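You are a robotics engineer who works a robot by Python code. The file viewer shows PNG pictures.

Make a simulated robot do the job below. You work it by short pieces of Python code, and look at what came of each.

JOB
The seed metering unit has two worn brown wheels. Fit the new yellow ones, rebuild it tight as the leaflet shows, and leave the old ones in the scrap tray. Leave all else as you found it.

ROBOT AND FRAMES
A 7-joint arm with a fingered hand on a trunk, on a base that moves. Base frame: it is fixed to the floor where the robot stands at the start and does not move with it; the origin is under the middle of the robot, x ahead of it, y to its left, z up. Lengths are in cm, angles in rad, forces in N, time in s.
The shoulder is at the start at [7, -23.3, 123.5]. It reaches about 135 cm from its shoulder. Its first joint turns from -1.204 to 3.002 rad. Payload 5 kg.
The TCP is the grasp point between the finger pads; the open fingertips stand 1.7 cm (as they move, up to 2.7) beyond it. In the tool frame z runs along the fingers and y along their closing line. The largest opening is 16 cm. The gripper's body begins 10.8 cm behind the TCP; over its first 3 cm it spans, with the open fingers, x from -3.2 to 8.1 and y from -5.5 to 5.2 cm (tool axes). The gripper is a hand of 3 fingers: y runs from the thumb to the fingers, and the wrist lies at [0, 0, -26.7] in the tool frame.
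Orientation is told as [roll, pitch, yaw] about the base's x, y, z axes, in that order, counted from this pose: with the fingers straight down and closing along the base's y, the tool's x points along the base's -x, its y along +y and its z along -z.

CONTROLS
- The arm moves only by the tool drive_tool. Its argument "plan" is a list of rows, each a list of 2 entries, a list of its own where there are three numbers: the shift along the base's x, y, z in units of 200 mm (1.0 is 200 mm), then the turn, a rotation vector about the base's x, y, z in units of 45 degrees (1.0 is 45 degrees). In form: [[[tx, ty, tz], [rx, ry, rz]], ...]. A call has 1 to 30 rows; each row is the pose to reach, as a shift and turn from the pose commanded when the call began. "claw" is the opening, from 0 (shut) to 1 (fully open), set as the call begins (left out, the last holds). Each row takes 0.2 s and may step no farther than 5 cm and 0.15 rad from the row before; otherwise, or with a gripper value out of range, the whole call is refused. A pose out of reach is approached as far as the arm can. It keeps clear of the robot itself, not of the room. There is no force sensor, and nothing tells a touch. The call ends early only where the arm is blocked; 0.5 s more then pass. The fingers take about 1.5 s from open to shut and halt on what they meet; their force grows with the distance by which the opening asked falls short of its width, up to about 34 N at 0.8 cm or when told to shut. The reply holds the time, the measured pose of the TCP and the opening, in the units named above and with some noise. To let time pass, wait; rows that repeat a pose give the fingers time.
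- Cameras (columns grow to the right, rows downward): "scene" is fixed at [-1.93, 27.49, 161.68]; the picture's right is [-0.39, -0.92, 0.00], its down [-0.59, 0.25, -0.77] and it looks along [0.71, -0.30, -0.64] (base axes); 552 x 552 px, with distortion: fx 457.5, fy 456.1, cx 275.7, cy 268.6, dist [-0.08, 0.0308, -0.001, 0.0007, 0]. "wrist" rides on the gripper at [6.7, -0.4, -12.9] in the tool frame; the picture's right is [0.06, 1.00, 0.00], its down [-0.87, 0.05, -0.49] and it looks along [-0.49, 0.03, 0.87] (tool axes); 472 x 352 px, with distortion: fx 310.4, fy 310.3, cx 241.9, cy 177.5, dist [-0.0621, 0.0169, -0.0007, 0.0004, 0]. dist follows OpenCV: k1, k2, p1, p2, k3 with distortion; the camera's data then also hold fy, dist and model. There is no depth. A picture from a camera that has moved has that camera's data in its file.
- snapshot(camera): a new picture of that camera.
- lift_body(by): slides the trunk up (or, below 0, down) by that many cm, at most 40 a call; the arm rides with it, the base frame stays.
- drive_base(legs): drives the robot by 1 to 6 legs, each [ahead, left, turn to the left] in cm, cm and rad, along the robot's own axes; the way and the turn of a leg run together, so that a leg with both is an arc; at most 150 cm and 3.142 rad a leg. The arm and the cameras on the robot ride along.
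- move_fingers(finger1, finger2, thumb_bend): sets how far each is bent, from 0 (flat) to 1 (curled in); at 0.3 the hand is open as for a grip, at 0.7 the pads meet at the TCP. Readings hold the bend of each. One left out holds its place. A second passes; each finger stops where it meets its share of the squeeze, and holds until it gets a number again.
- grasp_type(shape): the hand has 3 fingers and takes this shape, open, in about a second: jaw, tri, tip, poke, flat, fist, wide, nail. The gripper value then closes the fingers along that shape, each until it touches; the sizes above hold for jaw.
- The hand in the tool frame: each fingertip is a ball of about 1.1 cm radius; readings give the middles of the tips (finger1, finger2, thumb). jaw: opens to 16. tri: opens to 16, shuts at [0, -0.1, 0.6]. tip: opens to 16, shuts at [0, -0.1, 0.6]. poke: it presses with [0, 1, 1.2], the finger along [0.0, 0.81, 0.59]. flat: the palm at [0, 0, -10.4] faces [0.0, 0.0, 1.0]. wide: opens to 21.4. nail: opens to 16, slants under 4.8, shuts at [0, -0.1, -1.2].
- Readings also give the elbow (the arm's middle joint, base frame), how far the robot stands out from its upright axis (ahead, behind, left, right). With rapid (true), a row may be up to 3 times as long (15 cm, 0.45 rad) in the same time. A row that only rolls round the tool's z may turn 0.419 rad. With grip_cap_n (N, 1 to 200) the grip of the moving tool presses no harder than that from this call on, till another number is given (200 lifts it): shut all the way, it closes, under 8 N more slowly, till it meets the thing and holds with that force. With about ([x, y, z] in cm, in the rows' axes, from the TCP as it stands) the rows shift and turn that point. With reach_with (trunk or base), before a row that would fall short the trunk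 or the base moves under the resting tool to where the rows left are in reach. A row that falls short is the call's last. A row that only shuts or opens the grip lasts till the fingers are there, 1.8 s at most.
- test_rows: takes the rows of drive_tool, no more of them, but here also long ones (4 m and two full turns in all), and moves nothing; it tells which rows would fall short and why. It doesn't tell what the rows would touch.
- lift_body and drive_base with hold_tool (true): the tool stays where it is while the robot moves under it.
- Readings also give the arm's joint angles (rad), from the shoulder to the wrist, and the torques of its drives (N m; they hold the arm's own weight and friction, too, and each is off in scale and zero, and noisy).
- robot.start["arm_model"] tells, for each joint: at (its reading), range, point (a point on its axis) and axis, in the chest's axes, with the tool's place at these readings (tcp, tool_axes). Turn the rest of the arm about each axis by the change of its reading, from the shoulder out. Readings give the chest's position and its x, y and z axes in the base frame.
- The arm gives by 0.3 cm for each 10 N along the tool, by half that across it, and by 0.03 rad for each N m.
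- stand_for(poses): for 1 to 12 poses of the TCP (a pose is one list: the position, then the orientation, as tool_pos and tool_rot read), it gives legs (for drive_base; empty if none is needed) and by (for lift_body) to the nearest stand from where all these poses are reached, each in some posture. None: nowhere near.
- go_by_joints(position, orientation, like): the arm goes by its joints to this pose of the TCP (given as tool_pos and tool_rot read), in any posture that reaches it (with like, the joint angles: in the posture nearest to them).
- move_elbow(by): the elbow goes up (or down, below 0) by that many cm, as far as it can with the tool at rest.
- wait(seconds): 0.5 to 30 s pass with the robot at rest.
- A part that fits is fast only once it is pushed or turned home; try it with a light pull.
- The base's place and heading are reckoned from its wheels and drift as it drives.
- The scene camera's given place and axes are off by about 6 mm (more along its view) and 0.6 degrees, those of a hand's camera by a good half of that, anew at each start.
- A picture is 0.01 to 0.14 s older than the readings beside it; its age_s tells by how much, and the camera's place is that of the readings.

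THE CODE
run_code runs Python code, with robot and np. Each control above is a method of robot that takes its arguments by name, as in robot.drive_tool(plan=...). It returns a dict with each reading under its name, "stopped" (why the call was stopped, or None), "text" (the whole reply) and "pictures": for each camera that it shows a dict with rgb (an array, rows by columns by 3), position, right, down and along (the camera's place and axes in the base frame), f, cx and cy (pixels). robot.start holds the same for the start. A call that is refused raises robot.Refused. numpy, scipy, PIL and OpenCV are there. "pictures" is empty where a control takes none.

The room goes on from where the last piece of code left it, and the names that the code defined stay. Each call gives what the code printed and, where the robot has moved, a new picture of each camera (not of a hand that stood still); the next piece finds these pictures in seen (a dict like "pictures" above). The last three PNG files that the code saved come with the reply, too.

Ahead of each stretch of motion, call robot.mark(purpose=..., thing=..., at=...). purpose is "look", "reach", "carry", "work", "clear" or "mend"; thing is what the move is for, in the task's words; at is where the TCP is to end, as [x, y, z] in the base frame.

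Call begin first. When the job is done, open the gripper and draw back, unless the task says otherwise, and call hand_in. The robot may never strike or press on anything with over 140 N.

Request:
begin()

```text
The code runs in /workdir/runs/start0.
time: 0.0
tool_pos: [64.18, -48.1, 115.08]
tool_rot: [-0.001, 0.001, 0.0]
width: 15.98
shape: jaw
bend: [0.3, 0.3, 0.3]
fingertips: [[1.53, 9.02, 0.66], [-1.51, 8.97, 0.66], [-0.02, -9.21, 0.52]]
joint angles: [-0.309, 2.381, 0.318, 1.96, -1.131, 0.648, 0.803]
joint torques: [27.25, 22.48, 8.61, -6.74, 0.07, 0.14, -0.06]
elbow: [22.95, -61.31, 161.7]
trunk travel left (down, up): [-62.5, 31.5]
robot x, y, heading: [-0.18, 0.07, -0.0]
stands out: [70.7, 28.0, 28.0, 72.1]
chest position: [0.35, -0.64, 123.35]
chest axes: [[1.0, 0.0, -0.0031], [0.0, 1.0, 0.0049], [0.0031, -0.0049, 1.0]]
at 0 s; pictures: scene, wrist
```

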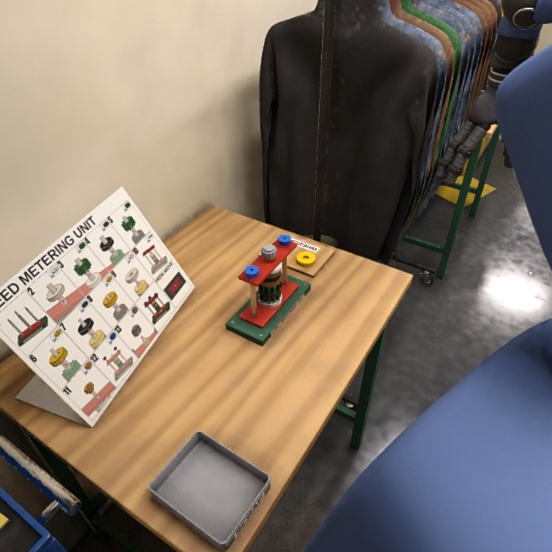

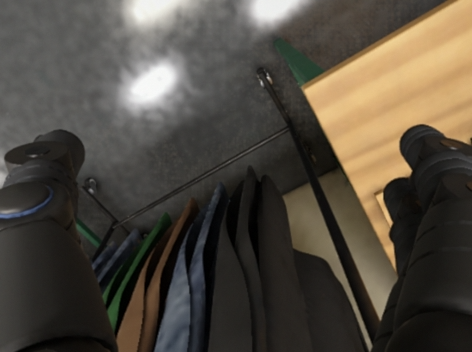

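```python
from PIL import Image
import cv2, json
print(robot.start.keys())
for k,v in robot.start.items():
    if k not in('pictures',): print(k, v)
P=robot.start['pictures']
for c in P:
    print(c,{k:v for k,v in P[c].items() if k!='rgb'})
im=Image.fromarray(P['scene']['rgb'])
im.crop((0,170,210,440)).resize((1050,1350),Image.LANCZOS).save('a.png')
im.crop((210,215,350,355)).resize((1120,1120),Image.LANCZOS).save('b.png')
```

```text
dict_keys(['stopped', 'text', 'time', 'tool_pos', 'tool_rot', 'width', 'shape', 'bend', 'fingertips', 'joint angles', 'joint torques', 'elbow', 'trunk travel left (down, up)', 'robot x, y, heading', 'stands out', 'chest position', 'chest axes', 'pictures', 'arm_model'])
stopped None
text time: 0.0
tool_pos: [64.18, -48.1, 115.08]
tool_rot: [-0.001, 0.001, 0.0]
width: 15.98
shape: jaw
bend: [0.3, 0.3, 0.3]
fingertips: [[1.53, 9.02, 0.66], [-1.51, 8.97, 0.66], [-0.02, -9.21, 0.52]]
joint angles: [-0.309, 2.381, 0.318, 1.96, -1.131, 0.648, 0.803]
joint torques: [27.25, 22.48, 8.61, -6.74, 0.07, 0.14, -0.06]
elbow: [22.95, -61.31, 161.7]
trunk travel left (down, up): [-62.5, 31.5]
robot x, y, heading: [-0.18, 0.07, -0.0]
stands out: [70.7, 28.0, 28.0, 72.1]
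chest position: [0.35, -0.64, 123.35]
chest axes: [[1.0, 0.0, -0.0031], [0.0, 1.0, 0.0049], [0.0031, -0.0049, 1.0]]
time 0.0
tool_pos [64.18, -48.1, 115.08]
tool_rot [-0.001, 0.001, 0.0]
width 15.98
shape jaw
bend [0.3, 0.3, 0.3]
fingertips [[1.53, 9.02, 0.66], [-1.51, 8.97, 0.66], [-0.02, -9.21, 0.52]]
joint angles [-0.309, 2.381, 0.318, 1.96, -1.131, 0.648, 0.803]
joint torques [27.25, 22.48, 8.61, -6.74, 0.07, 0.14, -0.06]
elbow [22.95, -61.31, 161.7]
trunk travel left (down, up) [-62.5, 31.5]
robot x, y, heading [-0.18, 0.07, -0.0]
stands out [70.7, 28.0, 28.0, 72.1]
chest position [0.35, -0.64, 123.35]
chest axes [[1.0, 0.0, -0.0031], [0.0, 1.0, 0.0049], [0.0031, -0.0049, 1.0]]
arm_model {'at': [-0.30875, 2.38063, 0.31695, 1.9607, -1.13115, 0.64682, 0.80233], 'range': [[-1.15192, 2.96706], [-0.40143, 2.56563], [-2.56563, 2.56563], [0.03491, 2.51327], [-1.46608, 1.46608], [-2.00713, 2.00713], [-3.00197, 3.00197]], 'point': [[6.62, -13.92, 0.14], [6.62, -22.71, 0.19], [10.29, -34.28, 11.88], [22.52, -60.41, 38.85], [59.25, -42.57, 26.74], [63.37, -46.59, 19.28], [63.4, -46.64, 13.78]], 'axis': [[0.0, -1.0, 0.0049], [-0.9536, 0.0015, 0.301], [0.2179, -0.6863, 0.6939], [-0.1, 0.6916, 0.7154], [0.5706, -0.5491, 0.6106], [0.695, 0.719, -0.0029], [0.0052, -0.009, -0.9999]], 'slides': [False, False, False, False, False, False, False], 'tcp': [63.51, -46.83, -7.39], 'tool_axes': [[-1.0, 0.0, -0.0052], [0.0001, 1.0, -0.009], [0.0052, -0.009, -0.9999]]}
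scene {'position': array([ -1.93,  27.49, 161.68]), 'right': array([-0.3852, -0.9228,  0.    ]), 'down': array([-0.5899,  0.2462, -0.769 ]), 'along': array([ 0.7097, -0.2963, -0.6392]), 'f': 457.5, 'cx': 275.7, 'cy': 268.6, 'fy': 456.1, 'dist': array([-0.08  ,  0.0308, -0.001 ,  0.0007,  0.    ]), 'model': 'radial', 'age_s': 0.048}
wrist {'position': array([ 57.56, -48.37, 128.17]), 'right': array([-0.0628,  0.9981,  0.0022]), 'down': array([0.8702, 0.0536, 0.4898]), 'along': array([ 0.4887,  0.0327, -0.8719]), 'f': 310.4, 'cx': 241.9, 'cy': 177.5, 'fy': 310.3, 'dist': array([-0.0621,  0.0169, -0.0007,  0.0004,  0.    ]), 'model': 'radial', 'age_s': 0.046}
at 0 s; pictures: a.png, b.png
```

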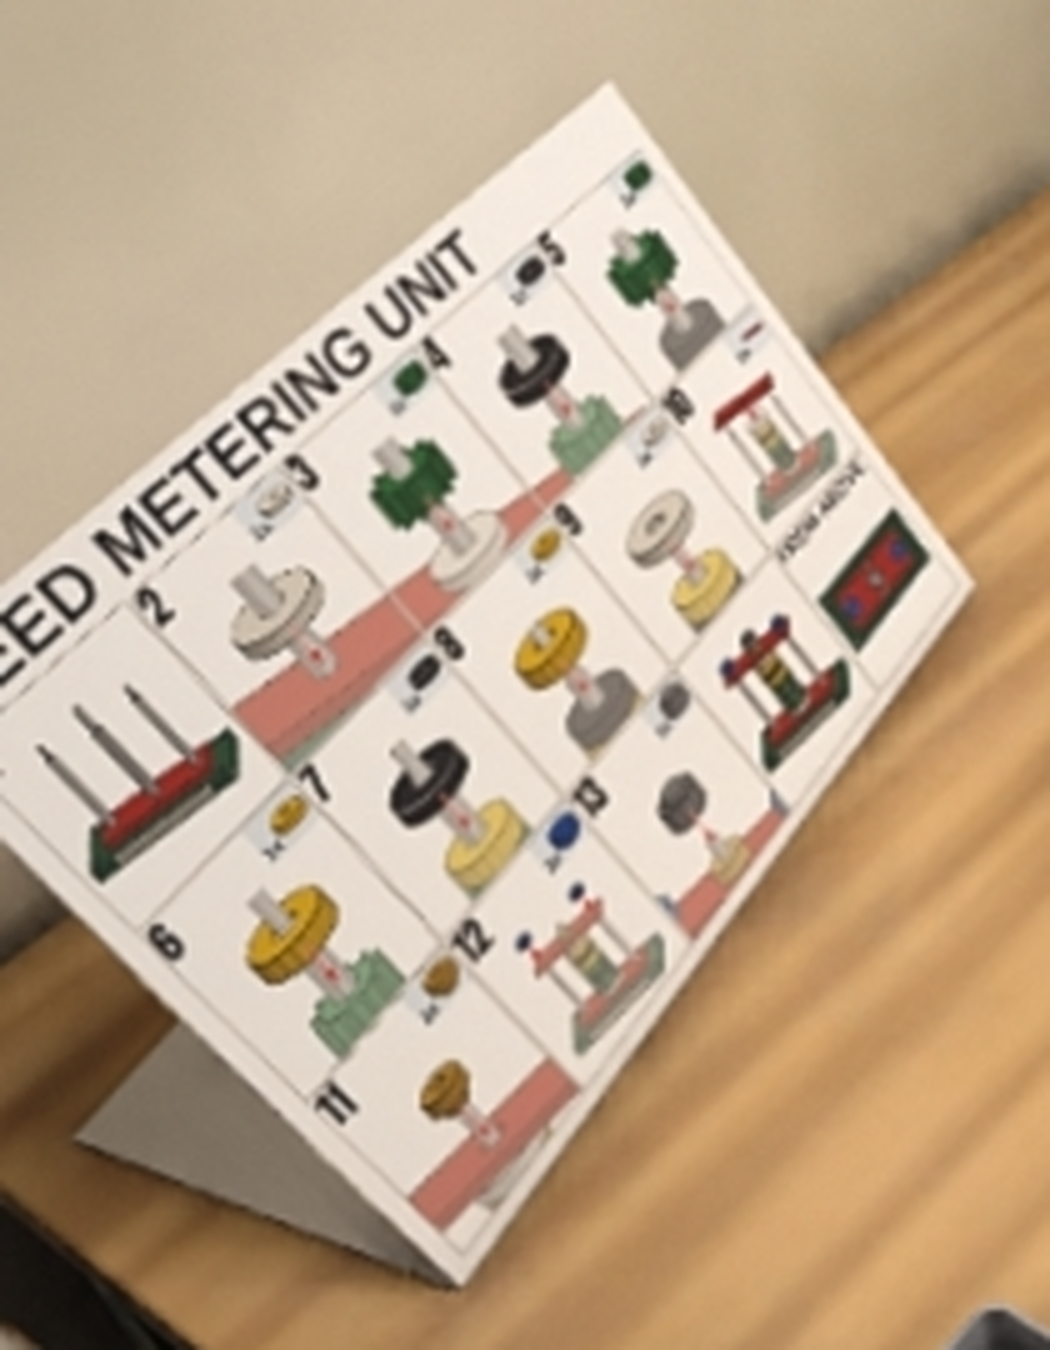

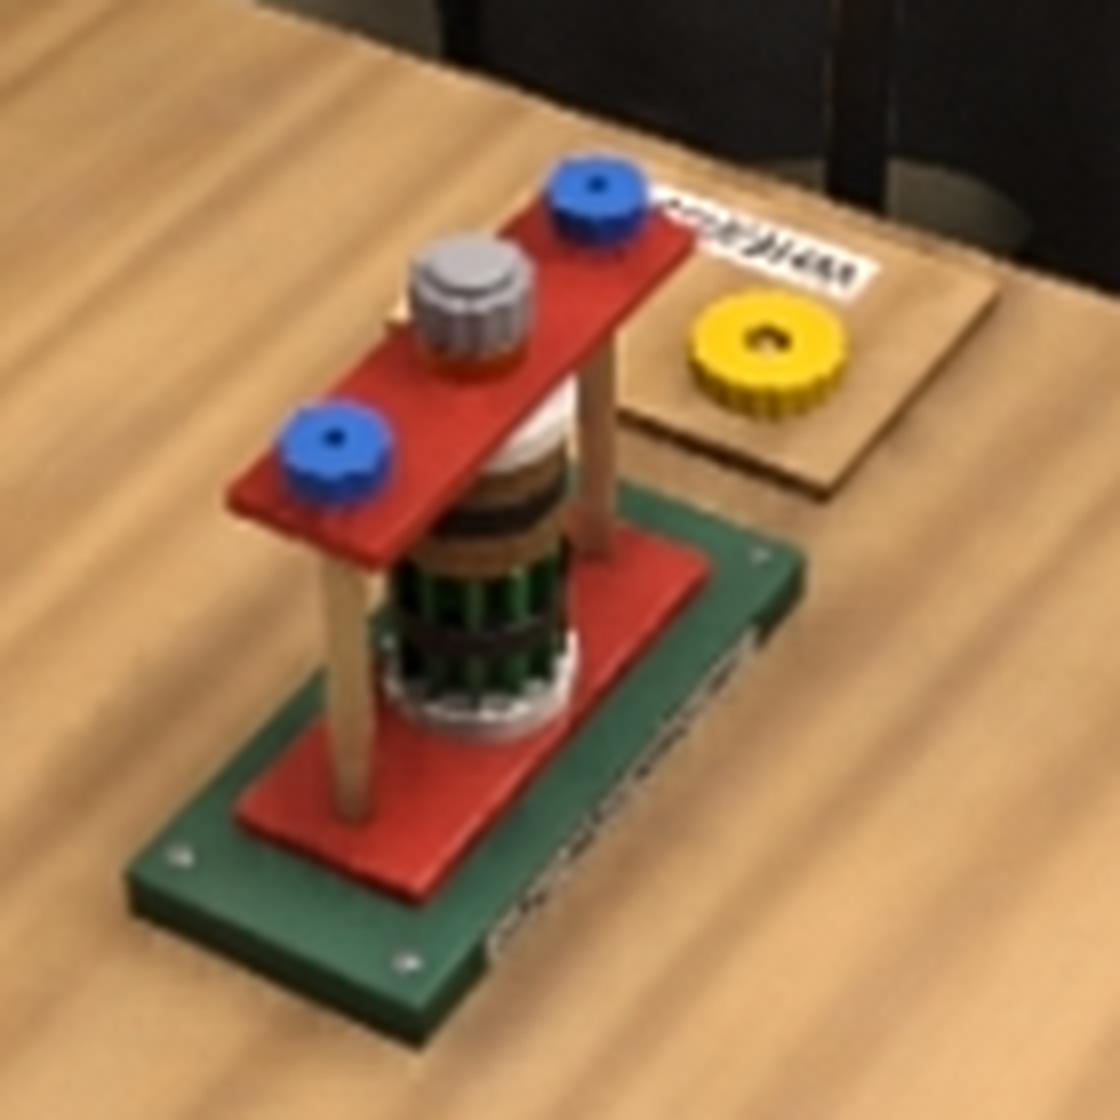

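```python
def K(c): return np.array([[c['f'],0,c['cx']],[0,c.get('fy',c['f']),c['cy']],[0,0,1.]])
def Rc(c): return np.array([c['right'],c['down'],c['along']],float)
def ray(c,u,v):
    p=cv2.undistortPoints(np.array([[[u,v]]],float),K(c),np.array(c['dist'],float))[0,0]
    d=Rc(c).T@np.array([p[0],p[1],1.]); return np.array(c['position'],float), d/np.linalg.norm(d)
def onz(c,u,v,z):
    o,d=ray(c,u,v); return o+d*(z-o[2])/d[2]
def proj(c,X):
    X=np.atleast_2d(np.array(X,float)); Y=(X-np.array(c['position']))@Rc(c).T
    p,_=cv2.projectPoints(Y,np.zeros(3),np.zeros(3),K(c),np.array(c['dist'],float)); return p[:,0]
def tri(obs):
    A=np.zeros((3,3));b=np.zeros(3);rs=[]
    for c,u,v in obs:
        o,d=ray(c,u,v);M=np.eye(3)-np.outer(d,d);A+=M;b+=M@o;rs.append((o,M))
    X=np.linalg.solve(A,b); return X,[round(float(np.linalg.norm(M@(X-o))),2) for o,M in rs]
def avg(cam,n=8):
    ims=[];
    for i in range(n):
        r=robot.snapshot(camera=cam); c=r['pictures'][cam]; ims.append(c['rgb'].astype(float))
    c=dict(c); c['rgb']=np.clip(np.mean(ims,0),0,255).astype(np.uint8); c['reading']={k:v for k,v in r.items() if k not in('pictures','text')}; return c
def zoom(c,box,s,name,grid=0):
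    from PIL import ImageDraw
    a=c['rgb'] if isinstance(c,dict) else c
    im=Image.fromarray(a).crop(box).resize(((box[2]-box[0])*s,(box[3]-box[1])*s),Image.BICUBIC)
    if grid:
        d=ImageDraw.Draw(im)
        for u in range((box[0]//grid+1)*grid,box[2],grid):
            x=(u+.5-box[0])*s; d.line([(x,0),(x,8)],fill=(255,0,255)); d.text((x+2,8),str(u),fill=(255,0,255))
        for v in range((box[1]//grid+1)*grid,box[3],grid):
            y=(v+.5-box[1])*s; d.line([(0,y),(8,y)],fill=(255,0,255)); d.text((10,y-4),str(v),fill=(255,0,255))
    im.save(name); return im
np.set_printoptions(precision=2,suppress=True)
S0=avg('scene',12); W0=avg('wrist',4)
print(S0['reading']['time'])
print(tri([(S0,412,276),(W0,302,87)]))
zoom(S0,(210,215,350,355),8,'a.png',10)
zoom(S0,(0,170,210,440),5,'b.png',10)
zoom(W0,(236,0,472,352),4,'c.png',20)
```

```text
Traceback (most recent call last):
  File "code2", line 35, in <module>
    print(S0['reading']['time'])
          ~~~~~~~~~~~~~^^^^^^^^
KeyError: 'time'
at 0 s; pictures: none, as the robot has not moved
```

```python
print(S0['reading'])
print(tri([(S0,412,276),(W0,302,87)]))
zoom(S0,(210,215,350,355),8,'a.png',10)
zoom(S0,(0,170,210,440),5,'b.png',10)
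zoom(W0,(236,0,472,352),4,'c.png',20)
```

```text
{'stopped': None, 'taken': ''}
(array([ 66.9 , -39.42,  85.01]), [0.07, 0.07])
at 0 s; pictures: a.png, b.png, c.png
```

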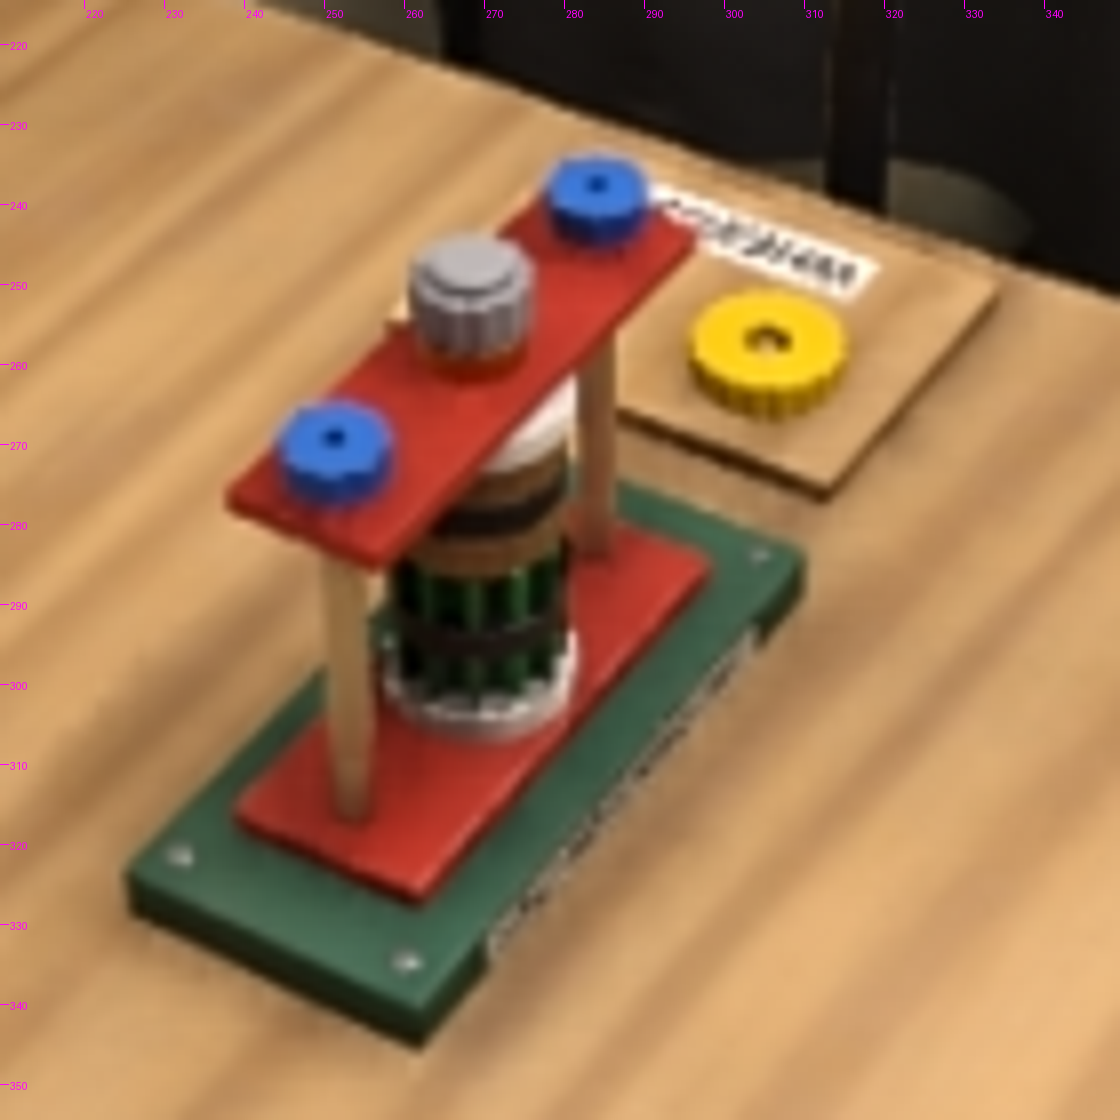

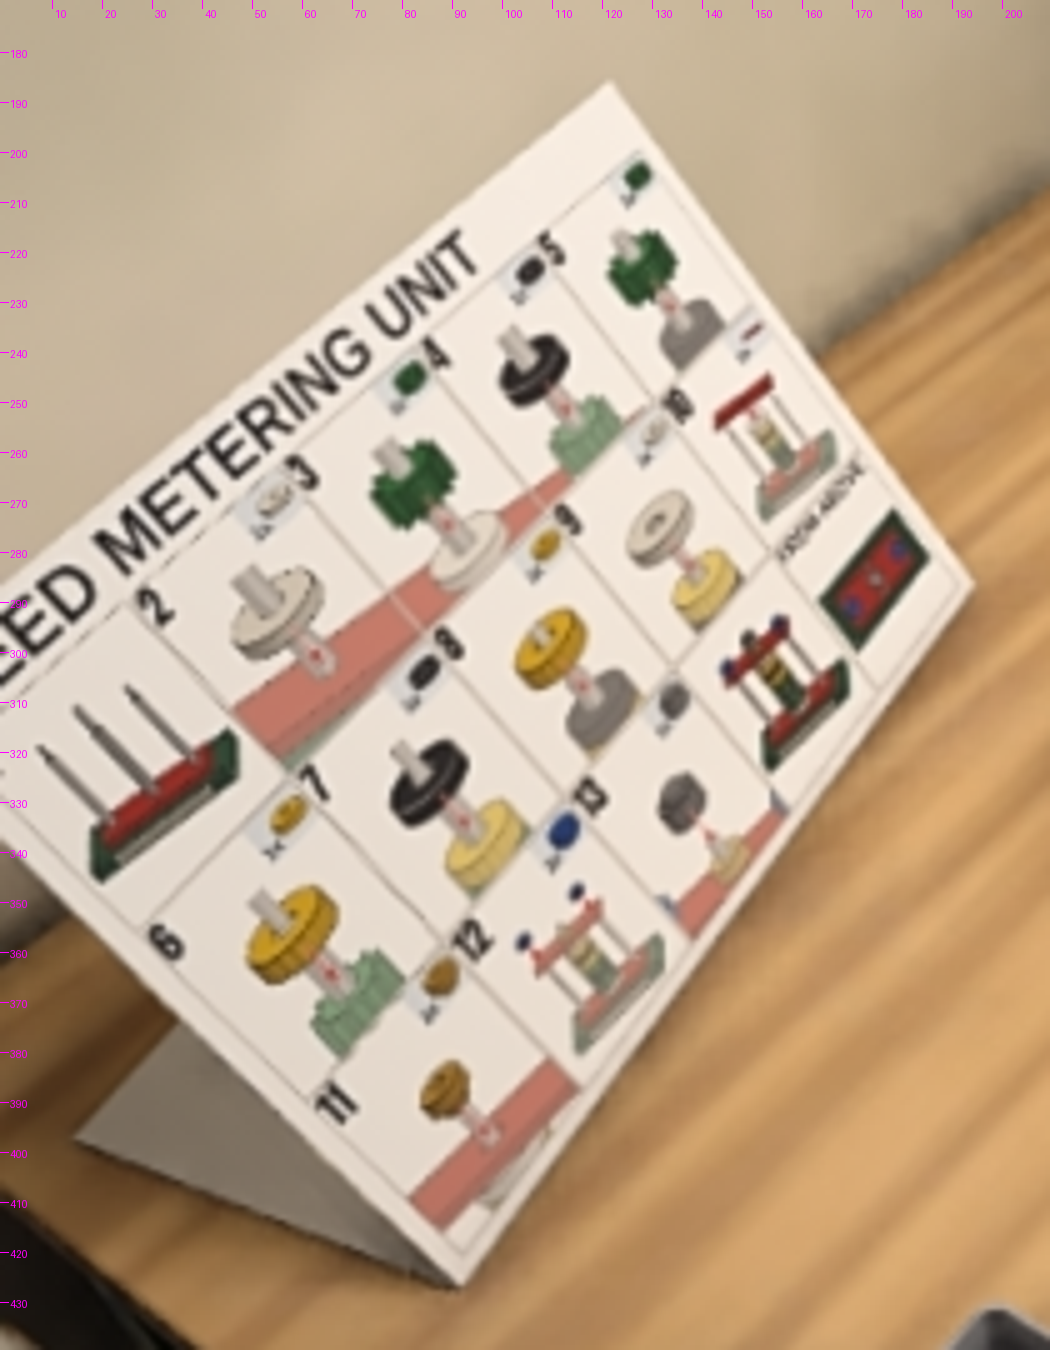

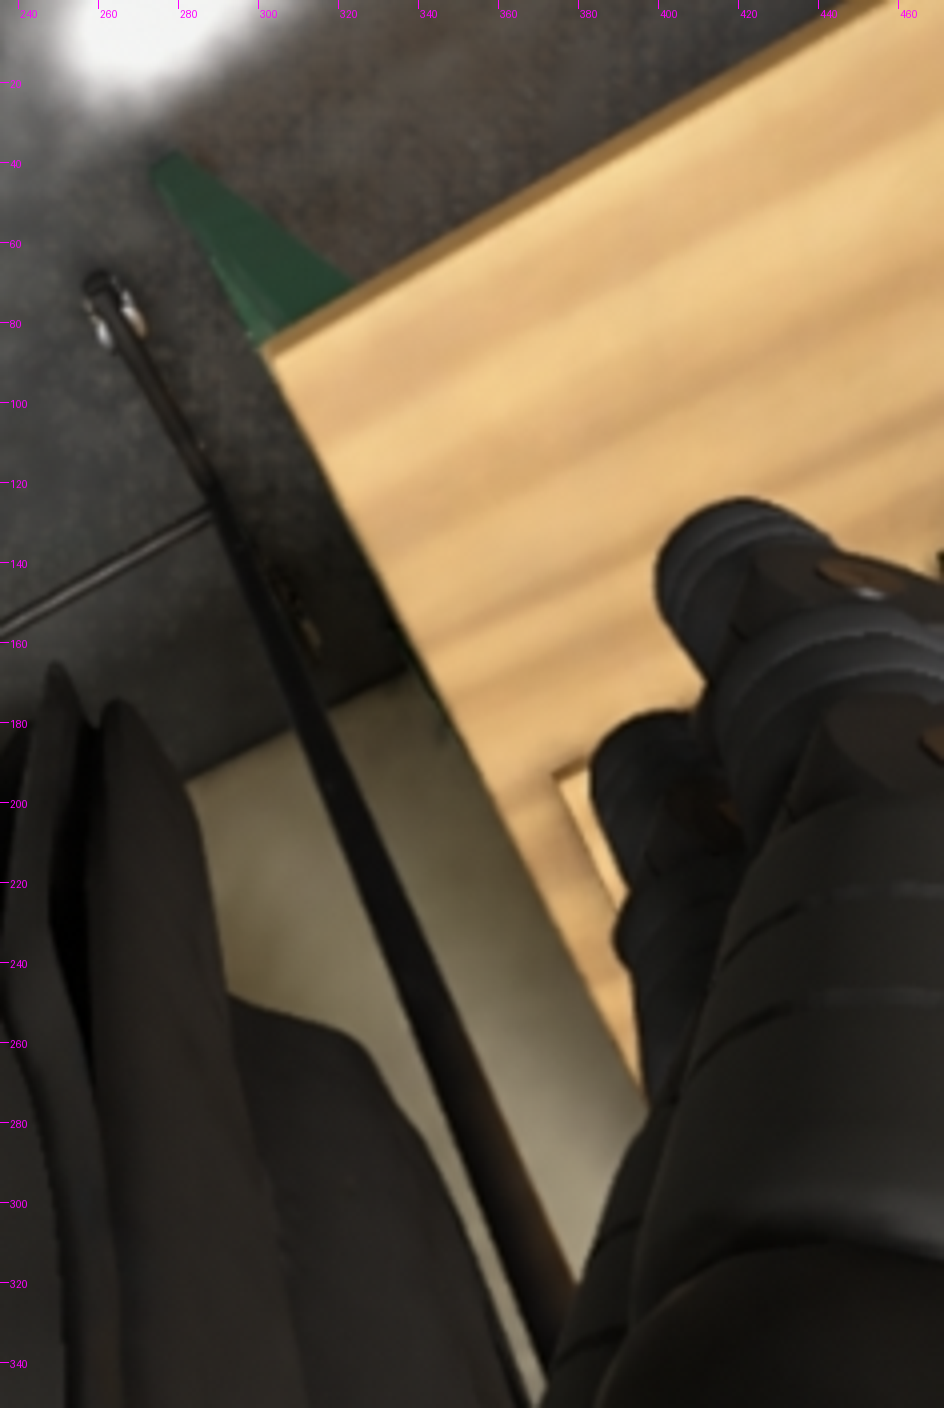

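```python
print(tri([(S0,411.5,275.5),(W0,303.5,88.5)]), tri([(S0,334,250.5),(W0,375,194)]))
ZT=85.0
for n,(u,v,z) in dict(tc=(412,276,ZT),tfar=(213,206,ZT),tnear=(245,551,ZT),tl=(0,408,ZT),base1=(225.5,328,ZT),base2=(262,345,ZT),base3=(310,288.5,ZT),board1=(334,251,ZT+.5),board2=(312.5,275.5,ZT+.5),yel=(305.5,257,ZT+1.8),
   tray1=(199,431,ZT+3),tray2=(271,477,ZT+3),tray3=(224,548,ZT+3),tray4=(149,488,ZT+3),leaf1=(92,427,ZT),leaf2=(194.5,286,ZT),leafb=(15,397,ZT),postL=(253.5,315,ZT+2.4),postR=(284,282.5,ZT+2.4)).items():
    print(n,onz(S0,u,v,z))
for z in (96,97,98,99,100,101):
    print(z,onz(S0,251.3,269,z),onz(S0,284,237.5,z),onz(S0,268.3,247.5,z+1))
# rectify leaflet
src=np.float32([[121.5,185.5],[194.5,286],[92,427]])
und=lambda p: cv2.undistortPoints(np.float32(p).reshape(-1,1,2),K(S0),S0['dist'],P=K(S0)).reshape(-1,2)
A=onz(S0,92,427,ZT);B=onz(S0,194.5,286,ZT)
o,d=ray(S0,121.5,185.5); e=(B-A)/np.linalg.norm(B-A); t=((B-o)@e)/(d@e); C=o+t*d; print(A,B,C)
W_,H_=np.linalg.norm(B-A),np.linalg.norm(C-B); s=30
uu,vv=np.meshgrid(np.arange(int(W_*s))/s,np.arange(int(H_*s))/s)
X=(C-(B-A))[None,None]+uu[...,None]*e+vv[...,None]*(B-C)/H_
p=proj(S0,X.reshape(-1,3)).reshape(uu.shape+(2,)).astype(np.float32)
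Image.fromarray(cv2.remap(S0['rgb'],p[...,0],p[...,1],cv2.INTER_LANCZOS4)).save('a.png')
def topview(c,z,xr,yr,s,name):
    ys=np.arange(yr[1],yr[0],-1/s); xs=np.arange(xr[1],xr[0],-1/s)
    Y,X=np.meshgrid(ys,xs); Pp=np.stack([X,Y,np.full_like(X,z)],-1)
    p=proj(c,Pp.reshape(-1,3)).reshape(X.shape+(2,)).astype(np.float32)
    im=cv2.remap(c['rgb'],p[...,0],p[...,1],cv2.INTER_CUBIC)
    st=10 if xr[1]-xr[0]>40 else (2 if xr[1]-xr[0]>12 else 1)
    for x in range(int(np.ceil(xr[0]/st))*st,int(xr[1]),st):
        r=int((xr[1]-x)*s); cv2.line(im,(0,r),(12,r),(255,0,255)); cv2.putText(im,str(x),(14,r+4),0,.4,(255,0,255))
    for y in range(int(np.ceil(yr[0]/st))*st,int(yr[1]),st):
        q=int((yr[1]-y)*s); cv2.line(im,(q,0),(q,12),(255,0,255)); cv2.putText(im,str(y),(q-8,24),0,.4,(255,0,255))
    Image.fromarray(im).save(name); return im
_=topview(S0,ZT,(10,140),(-60,80),8,'b.png')
```

```text
(array([ 67.  , -39.24,  85.19]), [0.12, 0.12]) (array([ 82.87, -25.07,  86.18]), [0.03, 0.03])
tc [ 66.83 -39.44  85.  ]
tfar [119.38  -1.74  85.  ]
tnear [22.5  22.39 85.  ]
tl [64.36 58.52 85.  ]
base1 [68.05 10.63 85.  ]
base2 [60.16  4.82 85.  ]
base3 [ 72.73 -12.95  85.  ]
board1 [ 83.48 -25.45  85.5 ]
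board2 [ 76.47 -15.45  85.5 ]
yel [ 82.61 -16.34  86.8 ]
tray1 [43.26 23.42 88.  ]
tray2 [30.56 14.77 88.  ]
tray3 [23.11 25.32 88.  ]
tray4 [36.28 33.8  88.  ]
leaf1 [53.38 41.81 85.  ]
leaf2 [84.73 13.43 85.  ]
leafb [66.03 55.73 85.  ]
postL [67.25  4.06 87.4 ]
postR [74.83 -6.76 87.4 ]
96 [72.97  2.15 96.  ] [81.23 -9.43 96.  ] [77.71 -3.88 97.  ]
97 [71.83  2.54 97.  ] [79.97 -8.87 97.  ] [76.48 -3.4  98.  ]
98 [70.69  2.92 98.  ] [78.7  -8.31 98.  ] [75.25 -2.91 99.  ]
99 [69.55  3.31 99.  ] [77.43 -7.74 99.  ] [ 74.01  -2.43 100.  ]
100 [ 68.41   3.7  100.  ] [ 76.17  -7.18 100.  ] [ 72.78  -1.94 101.  ]
101 [ 67.27   4.08 101.  ] [ 74.9   -6.62 101.  ] [ 71.55  -1.46 102.  ]
[53.38 41.81 85.  ] [84.73 13.43 85.  ] [ 94.97  24.74 110.91]
at 0 s; pictures: a.png, b.png
```

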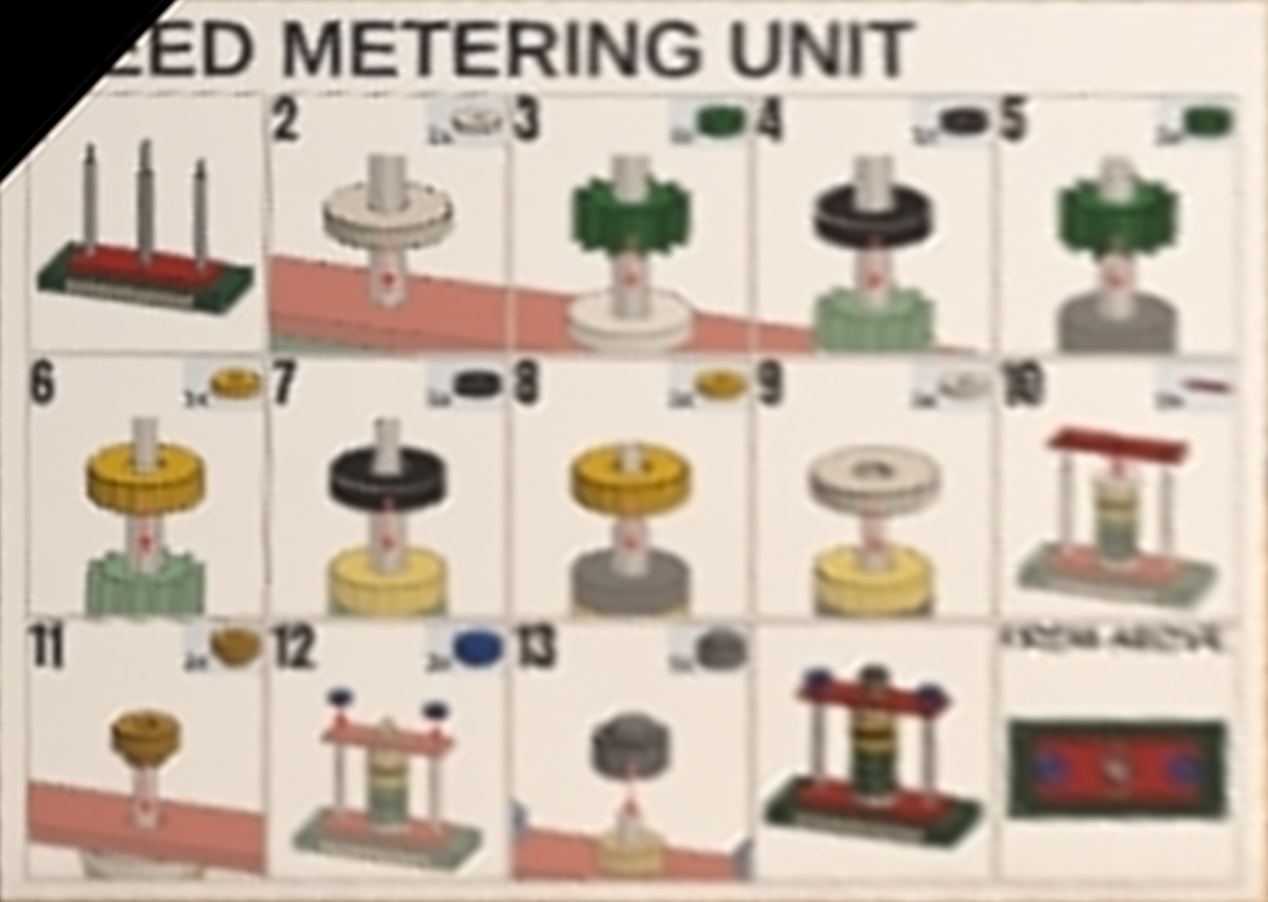

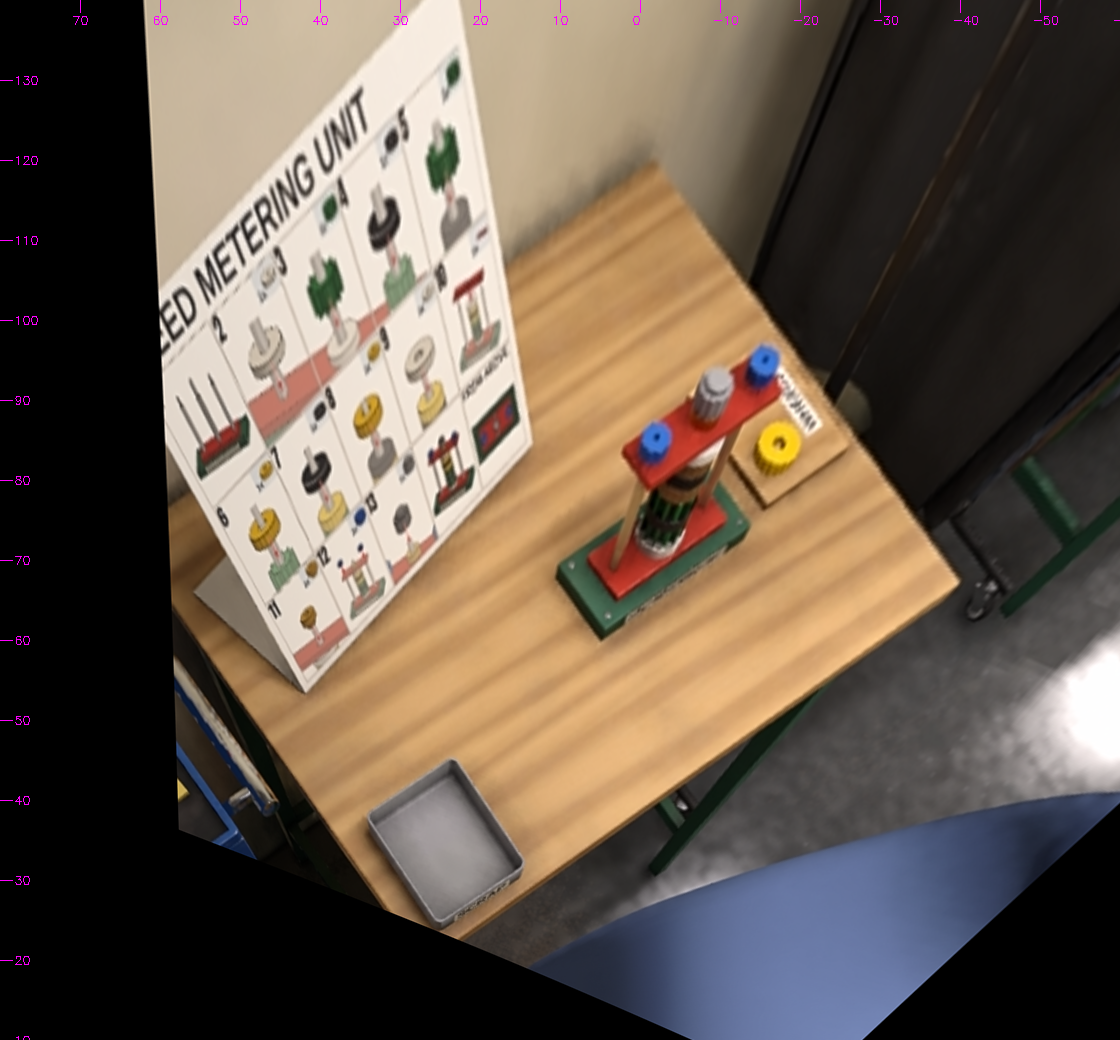

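```python
from scipy.spatial.transform import Rotation as Rot
R0=np.diag([-1.,1,-1])
def Rrpy(r): return Rot.from_euler('xyz',r).as_matrix()
def Rz(a): return Rot.from_euler('z',a).as_matrix()
D=np.deg2rad
CMD={'p':np.array(robot.start['tool_pos'],float),'yaw':0.0}
LOG=[]
def rows_for(wps,step=4.0,astep=0.14,ease=True,start=None):
    # wps: list of (x,y,z,yaw_deg); returns absolute rows along a rounded polyline
    s=start if start is not None else np.r_[CMD['p'],CMD['yaw']]
    pts=[np.array(s,float)]+[np.array([w[0],w[1],w[2],D(w[3])],float) for w in wps]
    steps=step if hasattr(step,'__len__') else [step]*len(wps)
    cost=[max(np.linalg.norm(b[:3]-a[:3])/st,abs(b[3]-a[3])/astep,1e-6) for a,b,st in zip(pts[:-1],pts[1:],steps)]
    out=[]
    for i,(a,b,c) in enumerate(zip(pts[:-1],pts[1:],cost)):
        n=int(np.ceil(c-1e-6)) or 1
        ts=list(np.arange(1,n+1)/n)
        if ease and c>1.5:
            if i==0: ts=[ts[0]*0.4]+ts
            if i==len(cost)-1: ts=ts[:-1]+[1-0.35/n,1.0]
        out+= [a+(b-a)*t for t in ts]
    return out
def toplan(rows,s=None):
    s=np.r_[CMD['p'],CMD['yaw']] if s is None else s
    return [[[float(x) for x in (r[:3]-s[:3])/20],[0.0,0.0,float((r[3]-s[3])/(np.pi/4))]] for r in rows]
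def show(r):
    print('t',r.get('time'),'pos',r['tool_pos'],'rot',r['tool_rot'],'w',r['width'],'stop',r['stopped'])
    print('  cmd',CMD['p'],round(np.rad2deg(CMD['yaw']),1),'tips',r['fingertips'],'\n  q',r['joint angles'],'tq',r['joint torques'])
def run(rows,quiet=False,**kw):
    global last
    for i in range(0,len(rows),30):
        ch=rows[i:i+30]
        r=robot.drive_tool(plan=toplan(ch),**kw); kw.pop('claw',None)
        CMD['p']=ch[-1][:3].copy(); CMD['yaw']=float(ch[-1][3]); last=r
        LOG.append({k:v for k,v in r.items() if k not in('pictures',)})
        if r['stopped']:
            print('STOPPED',r['text']); break
    if not quiet: show(r)
    return r
def go(*wps,step=4.0,astep=0.14,ease=True,**kw): return run(rows_for(wps,step,astep,ease),**kw)
def test(*wps):
    rows=[np.array([w[0],w[1],w[2],D(w[3])]) for w in wps]
    r=robot.test_rows(plan=toplan(rows)); print(r['text']); return r
test((66,-22,115,-10),(70,-5,112,-55),(71,-1.3,107,-115),(71,-1.3,102,-115),(71,-1.3,102,0),(71,-1.3,102,100),(71,-1.3,102,200))
test((66,-22,115,-10),(71,-1.3,107,-55),(33,24,108,-55),(33,24,88,-55))
test((66,-22,115,-10),(82,-16,107,-55),(88,-12,88,-55),(50,-5,105,-55),(50,-5,87,-55))
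```

```text
would fall short: row 2, 3, 4, 5, 6, 7 (row 2: joint 2, 5 at its end (1 is at the shoulder); short by 8.0 cm and 0.349 rad; another posture of the arm reaches the last pose; with reach_with the robot looks for a place from which the rows are in reach)
fingertips at the last pose, as now bent (base frame): [[75.4, -9.0, 101.5], [72.6, -10.0, 101.5], [67.8, 7.6, 101.7]]
would fall short: row 2, 3, 4 (row 2: joint 2, 5 at its end (1 is at the shoulder); short by 12.3 cm and 0.419 rad; another posture of the arm reaches the last pose; with reach_with the robot looks for a place from which the rows are in reach)
fingertips at the last pose, as now bent (base frame): [[39.4, 30.6, 87.5], [41.1, 28.2, 87.5], [25.4, 19.0, 87.7]]
would fall short: row 2, 3, 4, 5 (row 2: joint 2, 5 at its end (1 is at the shoulder); short by 5.4 cm and 0.227 rad; another posture of the arm reaches the last pose; with reach_with the robot looks for a place from which the rows are in reach)
fingertips at the last pose, as now bent (base frame): [[56.4, 1.6, 86.5], [58.1, -0.8, 86.5], [42.4, -10.0, 86.7]]
at 0 s; pictures: scene, wrist
```

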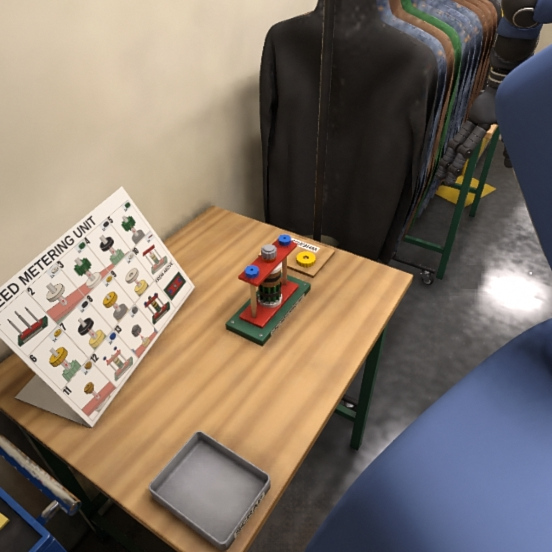

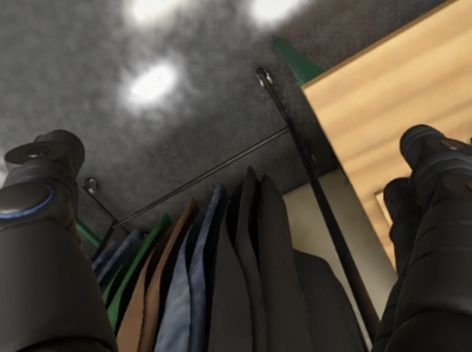

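```python
from scipy.optimize import least_squares
AM=robot.start['arm_model']
q0=np.array(AM['at']);QR=np.array(AM['range']);PT=np.array(AM['point']);AX=np.array(AM['axis']);AX/=np.linalg.norm(AX,axis=1)[:,None]
def fk(q):
    R=np.eye(3);t=np.zeros(3);pts=[]
    for i in range(7):
        pts.append(R@PT[i]+t)
        Ri=Rot.from_rotvec(AX[i]*(q[i]-q0[i])).as_matrix(); ti=PT[i]-Ri@PT[i]
        t=R@ti+t; R=R@Ri
    return R@np.array(AM['tcp'])+t, R@np.array(AM['tool_axes']).T, pts
def ik(p,yaw,base,zc,qi):
    Rb=Rz(base[2]); pl=Rb.T@(np.array(p)-np.array([base[0],base[1],zc])); Rt=Rb.T@Rz(yaw)@R0
    mid=QR.mean(1);half=(QR[:,1]-QR[:,0])/2
    def f(q):
        P_,R_,_=fk(q); return np.r_[(P_-pl),30*np.cross(R_[:,2],Rt[:,2]),0.3*((q[:6]-mid[:6])/half[:6])**4]
    s=least_squares(f,np.clip(qi,QR[:,0]+1e-3,QR[:,1]-1e-3),bounds=(QR[:,0],QR[:,1]),max_nfev=60)
    q=s.x; m=np.minimum(q-QR[:,0],QR[:,1]-q)[:6]
    return q,np.linalg.norm(f(q)[:6]),m.min(),m.argmin()+1,Rb@fk(q)[2][3]+[base[0],base[1],zc]
T=dict(unit=(71,-1.3,101),unitup=(71,-1.3,112),new=(88,-12,87),tray=(33,24,89),trayup=(33,24,100),park=(55,-12,86),park2=(50,5,86))
for base in [(0,0,0),(0,0,D(20)),(0,0,D(35)),(-8,12,D(35))]:
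  for dz in (0,15,30):
    print(np.round(base,2),dz,end=' | ')
    for n,p in T.items():
        q,e,m,j,el=ik(p,0,base,123.35+dz,q0); print(n,'%.1f %.2f j%d'%(e,m,j),end=' ; ')
    print()
print(robot.stand_for(poses=[[71,-1.3,101,0,0,0],[88,-12,87,0,0,-.96],[33,24,89,0,0,-.96],[55,-12,86,0,0,-.96],[71,-1.3,112,0,0,-.96]])['text'])
```

```text
[0 0 0] 0 | unit 6.3 0.00 j2 ; unitup 6.1 0.00 j2 ; new 8.8 0.00 j2 ; tray 25.1 0.00 j1 ; trayup 22.5 0.00 j1 ; park 0.5 0.00 j1 ; park2 11.3 0.00 j1 ; 
[0 0 0] 15 | unit 9.3 0.00 j1 ; unitup 6.8 0.00 j1 ; new 14.9 0.00 j1 ; tray 30.7 0.00 j2 ; trayup 26.4 0.00 j2 ; park 7.2 0.00 j1 ; park2 17.5 0.00 j1 ; 
[0 0 0] 30 | unit 15.6 0.00 j1 ; unitup 10.7 0.00 j1 ; new 24.1 0.00 j1 ; tray 38.5 0.00 j1 ; trayup 32.5 0.00 j2 ; park 17.3 0.00 j1 ; park2 26.6 0.00 j1 ; 
[0.   0.   0.35] 0 | unit 0.0 0.12 j2 ; unitup 0.0 0.10 j2 ; new 0.0 0.14 j2 ; tray 15.4 0.00 j2 ; trayup 13.1 0.00 j2 ; park 0.0 0.05 j4 ; park2 0.3 0.00 j1 ; 
[0.   0.   0.35] 15 | unit 0.0 0.10 j2 ; unitup 0.0 0.12 j2 ; new 0.0 0.00 j1 ; tray 21.0 0.00 j1 ; trayup 16.6 0.00 j1 ; park 0.0 0.01 j1 ; park2 6.9 0.00 j2 ; 
[0.   0.   0.35] 30 | unit 1.7 0.00 j1 ; unitup 0.0 0.08 j1 ; new 11.0 0.00 j1 ; tray 29.3 0.00 j2 ; trayup 22.9 0.00 j1 ; park 9.4 0.00 j1 ; park2 17.0 0.00 j1 ; 
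[0.   0.   0.61] 0 | unit 0.0 0.31 j4 ; unitup 0.0 0.26 j2 ; new 0.0 0.40 j2 ; tray 8.5 0.00 j1 ; trayup 6.2 0.00 j2 ; park 1.9 0.00 j4 ; park2 1.5 0.00 j4 ; 
[0.   0.   0.61] 15 | unit 0.0 0.32 j4 ; unitup 0.0 0.30 j4 ; new 0.0 0.17 j1 ; tray 14.0 0.00 j1 ; trayup 9.6 0.00 j2 ; park 0.0 0.09 j4 ; park2 0.6 0.00 j1 ; 
[0.   0.   0.61] 30 | unit 0.0 0.11 j1 ; unitup 0.0 0.32 j1 ; new 4.9 0.00 j1 ; tray 22.6 0.00 j2 ; trayup 16.0 0.00 j1 ; park 0.0 0.32 j4 ; park2 11.7 0.00 j1 ; 
[-8.   12.    0.61] 0 | unit 0.0 0.37 j2 ; unitup 0.0 0.28 j2 ; new 0.0 0.45 j2 ; tray 3.7 0.00 j2 ; trayup 4.3 0.00 j4 ; park 0.0 0.13 j4 ; park2 0.0 0.02 j4 ; 
[-8.   12.    0.61] 15 | unit 0.0 0.47 j4 ; unitup 0.0 0.40 j2 ; new 0.0 0.19 j1 ; tray 5.4 0.00 j2 ; trayup 3.1 0.00 j1 ; park 0.0 0.25 j4 ; park2 0.0 0.14 j1 ; 
[-8.   12.    0.61] 30 | unit 0.0 0.24 j1 ; unitup 0.0 0.48 j2 ; new 5.2 0.00 j1 ; tray 14.7 0.00 j1 ; trayup 7.5 0.00 j1 ; park 0.0 0.00 j1 ; park2 6.7 0.00 j1 ; 
legs: []
by: 10.0
at 0 s; pictures: scene, wrist
```

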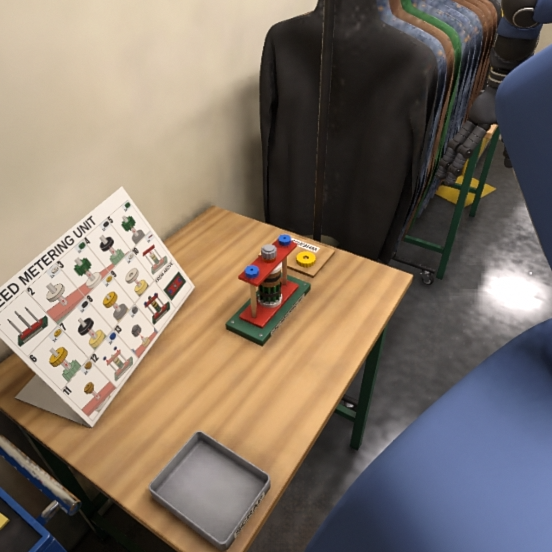

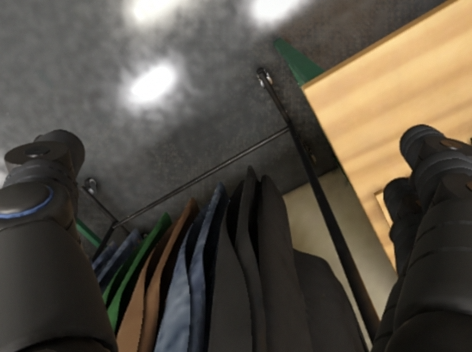

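```python
import time
def fkf(q):
    R=np.eye(3);t=np.zeros(3);pts=[];axs=[]
    for i in range(7):
        pts.append(R@PT[i]+t);axs.append(R@AX[i])
        a=AX[i];th=q[i]-q0[i];Kx=np.array([[0,-a[2],a[1]],[a[2],0,-a[0]],[-a[1],a[0],0]])
        Ri=np.eye(3)+np.sin(th)*Kx+(1-np.cos(th))*Kx@Kx; ti=PT[i]-Ri@PT[i]
        t=R@ti+t; R=R@Ri
    return R@np.array(AM['tcp'])+t, R@np.array(AM['tool_axes']).T, pts,axs
mid=QR.mean(1);half=(QR[:,1]-QR[:,0])/2
def ik2(p,base,zc,qi,zt=np.array([0,0,-1.])):
    Rb=Rz(base[2]); pl=Rb.T@(np.array(p)-np.array([base[0],base[1],zc])); ztl=Rb.T@zt
    def f(x):
        P_,R_,_,_=fkf(np.r_[x,q0[6]]); return np.r_[(P_-pl),30*(R_[:,2]-ztl),0.3*((x-mid[:6])/half[:6])**6]
    def J(x):
        P_,R_,pts,axs=fkf(np.r_[x,q0[6]]); pts=np.array(pts[:6]);axs=np.array(axs[:6])
        return np.vstack([np.cross(axs,P_-pts).T,30*np.cross(axs,R_[:,2]).T,np.diag(1.8*((x-mid[:6])/half[:6])**5/half[:6])])
    s=least_squares(f,np.clip(qi[:6],QR[:6,0]+1e-3,QR[:6,1]-1e-3),J,bounds=(QR[:6,0],QR[:6,1]),max_nfev=60)
    q=np.r_[s.x,q0[6]]; m=np.minimum(q-QR[:,0],QR[:,1]-q)[:6]
    return q,np.linalg.norm(f(s.x)[:6]),m.min(),m.argmin()+1,Rb@fkf(q)[2][3]+[base[0],base[1],zc]
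ef=np.array([np.cos(D(35.3)),np.sin(D(35.3))]);el_=np.array([-ef[1],ef[0]])
T=dict(unit=(71,-1.3,101),unitup=(71,-1.3,110),new=(88,-12,87),new2=(82.6,-16.3,87),tray=(35,22,88),trayup=(35,22,97),park=(62,-16,86),park2=(54,4,86))
t0=time.time();res=[]
for th in (35,50,65,80):
  for back in (0,10):
    for left in (0,12,24):
      for dz in (-10,0,10):
        b=np.r_[-back*ef+left*el_,D(th)]
        o=[ik2(p,b,123.35+dz,q0) for p in T.values()]
        res.append((min(m-e for q,e,m,j,_ in o),th,back,left,dz,' '.join('%s %.2f j%d'%(n,m-e,j) for n,(q,e,m,j,_) in zip(T,o))))
for r in sorted(res,reverse=True)[:25]: print(round(r[0],2),*r[1:])
print(time.time()-t0)
rng=np.random.default_rng(0)
for b in [(0,0,0),(0,0,D(35))]:
  for n in ('unit','tray'):
    fam={}
    for i in range(40):
        q,e,m,j,el=ik2(T[n],b,133.35,rng.uniform(QR[:,0],QR[:,1]))
        if e<.1: fam[tuple(np.round(q[:6]*2)/2)]=(q,m,j,el)
    for v in fam.values(): print(b,n,*v)
```

```text
0.08 35 10 24 -10 unit 0.26 j2 unitup 0.17 j2 new 0.28 j2 new2 0.37 j2 tray 0.08 j4 trayup 0.11 j4 park 0.44 j2 park2 0.38 j4
0.08 35 10 24 0 unit 0.35 j2 unitup 0.27 j2 new 0.19 j1 new2 0.35 j1 tray 0.10 j4 trayup 0.08 j4 park 0.54 j2 park2 0.40 j4
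0.05 35 10 12 -10 unit 0.25 j2 unitup 0.17 j2 new 0.30 j2 new2 0.37 j2 tray 0.05 j2 trayup 0.08 j2 park 0.41 j4 park2 0.27 j4
0.04 50 10 0 -10 unit 0.30 j2 unitup 0.22 j2 new 0.43 j2 new2 0.44 j2 tray 0.04 j4 trayup 0.07 j4 park 0.17 j4 park2 0.08 j4
0.03 35 10 24 10 unit 0.40 j2 unitup 0.35 j2 new 0.03 j1 new2 0.17 j1 tray 0.08 j1 trayup 0.11 j4 park 0.58 j5 park2 0.33 j1
0.02 50 10 0 0 unit 0.39 j2 unitup 0.31 j2 new 0.52 j2 new2 0.53 j2 tray 0.02 j2 trayup 0.04 j4 park 0.19 j4 park2 0.11 j4
0.0 35 10 12 0 unit 0.32 j2 unitup 0.26 j2 new 0.27 j1 new2 0.40 j2 tray 0.00 j2 trayup 0.05 j2 park 0.43 j4 park2 0.29 j4
-0.04 50 10 12 10 unit 0.49 j2 unitup 0.41 j2 new 0.54 j1 new2 0.63 j5 tray 0.06 j4 trayup -0.04 j4 park 0.43 j4 park2 0.26 j4
-0.04 50 10 24 10 unit 0.50 j2 unitup 0.41 j2 new 0.41 j1 new2 0.62 j5 tray 0.06 j4 trayup -0.04 j4 park 0.60 j2 park2 0.38 j4
-0.91 50 10 24 -10 unit 0.30 j2 unitup 0.21 j2 new 0.47 j2 new2 0.47 j2 tray -0.91 j4 trayup -0.01 j4 park 0.38 j2 park2 0.30 j4
-0.92 50 10 12 -10 unit 0.30 j2 unitup 0.21 j2 new 0.45 j2 new2 0.45 j2 tray -0.92 j4 trayup -0.01 j4 park 0.35 j4 park2 0.16 j4
-0.92 50 10 24 0 unit 0.40 j2 unitup 0.31 j2 new 0.57 j2 new2 0.57 j2 tray -0.20 j4 trayup -0.92 j4 park 0.48 j2 park2 0.32 j4
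-0.93 50 10 12 0 unit 0.40 j2 unitup 0.31 j2 new 0.55 j2 new2 0.55 j2 tray -0.21 j4 trayup -0.93 j4 park 0.37 j4 park2 0.19 j4
-1.74 50 10 0 10 unit 0.42 j4 unitup 0.40 j2 new 0.50 j1 new2 0.60 j5 tray -1.74 j1 trayup 0.01 j2 park 0.26 j4 park2 0.18 j4
-1.83 65 10 0 10 unit 0.35 j4 unitup 0.35 j4 new 0.63 j2 new2 0.58 j2 tray 0.00 j4 trayup -1.83 j4 park 0.23 j4 park2 0.11 j4
-2.38 35 10 12 10 unit 0.35 j2 unitup 0.33 j2 new 0.11 j1 new2 0.23 j1 tray -2.38 j1 trayup -0.00 j2 park 0.48 j4 park2 0.20 j1
-2.76 65 10 0 -10 unit 0.26 j2 unitup 0.17 j2 new 0.41 j2 new2 0.36 j2 tray -2.76 j4 trayup -1.79 j4 park 0.14 j4 park2 -0.01 j4
-2.77 65 10 0 0 unit 0.35 j4 unitup 0.27 j2 new 0.51 j2 new2 0.46 j2 tray -2.01 j4 trayup -2.77 j4 park 0.16 j4 park2 0.03 j4
-2.85 65 10 24 10 unit 0.41 j2 unitup 0.32 j2 new 0.70 j5 new2 0.61 j2 tray -0.34 j4 trayup -2.85 j4 park 0.41 j2 park2 0.35 j4
-3.24 35 0 12 10 unit 0.43 j4 unitup 0.38 j2 new 0.30 j1 new2 0.46 j1 tray -3.24 j1 trayup -2.82 j2 park 0.33 j4 park2 0.15 j4
-3.38 35 0 24 10 unit 0.47 j2 unitup 0.40 j2 new 0.24 j1 new2 0.42 j1 tray -0.85 j4 trayup -3.38 j4 park 0.53 j4 park2 0.28 j4
-3.76 35 0 12 -10 unit 0.30 j2 unitup 0.21 j2 new 0.40 j2 new2 0.43 j2 tray -3.76 j4 trayup -2.76 j4 park 0.24 j4 park2 0.05 j4
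-3.78 35 0 12 0 unit 0.37 j2 unitup 0.30 j2 new 0.44 j2 new2 0.51 j2 tray -3.00 j4 trayup -3.78 j4 park 0.26 j4 park2 0.08 j4
-3.81 65 10 12 10 unit 0.42 j2 unitup 0.33 j2 new 0.64 j2 new2 0.57 j2 tray -1.25 j4 trayup -3.81 j4 park 0.40 j2 park2 0.21 j4
-3.82 65 10 24 -10 unit 0.22 j2 unitup 0.14 j2 new 0.48 j2 new2 0.41 j2 tray -3.82 j4 trayup -2.85 j4 park 0.17 j2 park2 0.27 j4
27.89112663269043
(0, 0, 0) unit [ 1.98  0.34 -2.07  1.87 -1.12  0.27  0.8 ] 0.3445598621611712 5 [ 56.83 -38.47 153.51]
(0, 0, 0) tray [ 1.74 -0.21 -1.92  2.16 -1.15 -0.07  0.8 ] 0.19216755389660004 2 [ 60.23  -7.52 141.47]
(0, 0, np.float64(0.6108652381980153)) unit [-0.66  2.2   0.4   2.21 -1.    0.19  0.8 ] 0.30628024586373215 4 [ 63.36 -37.51 158.76]
(0, 0, np.float64(0.6108652381980153)) unit [ 2.25 -0.26  2.35  2.22  0.76  0.23  0.8 ] 0.13834568365157596 2 [ 47.82  20.64 165.93]
(0, 0, np.float64(0.6108652381980153)) unit [ 2.19  1.14 -2.28  2.19 -1.32  0.13  0.8 ] 0.1487481535901496 5 [ 65.55 -42.49 147.08]
(0, 0, np.float64(0.6108652381980153)) tray [ 1.77  0.28 -2.08  2.43 -1.12 -0.2   0.8 ] 0.08227891631799178 4 [ 69.82   6.25 142.79]
at 0 s; pictures: none, as the robot has not moved
```

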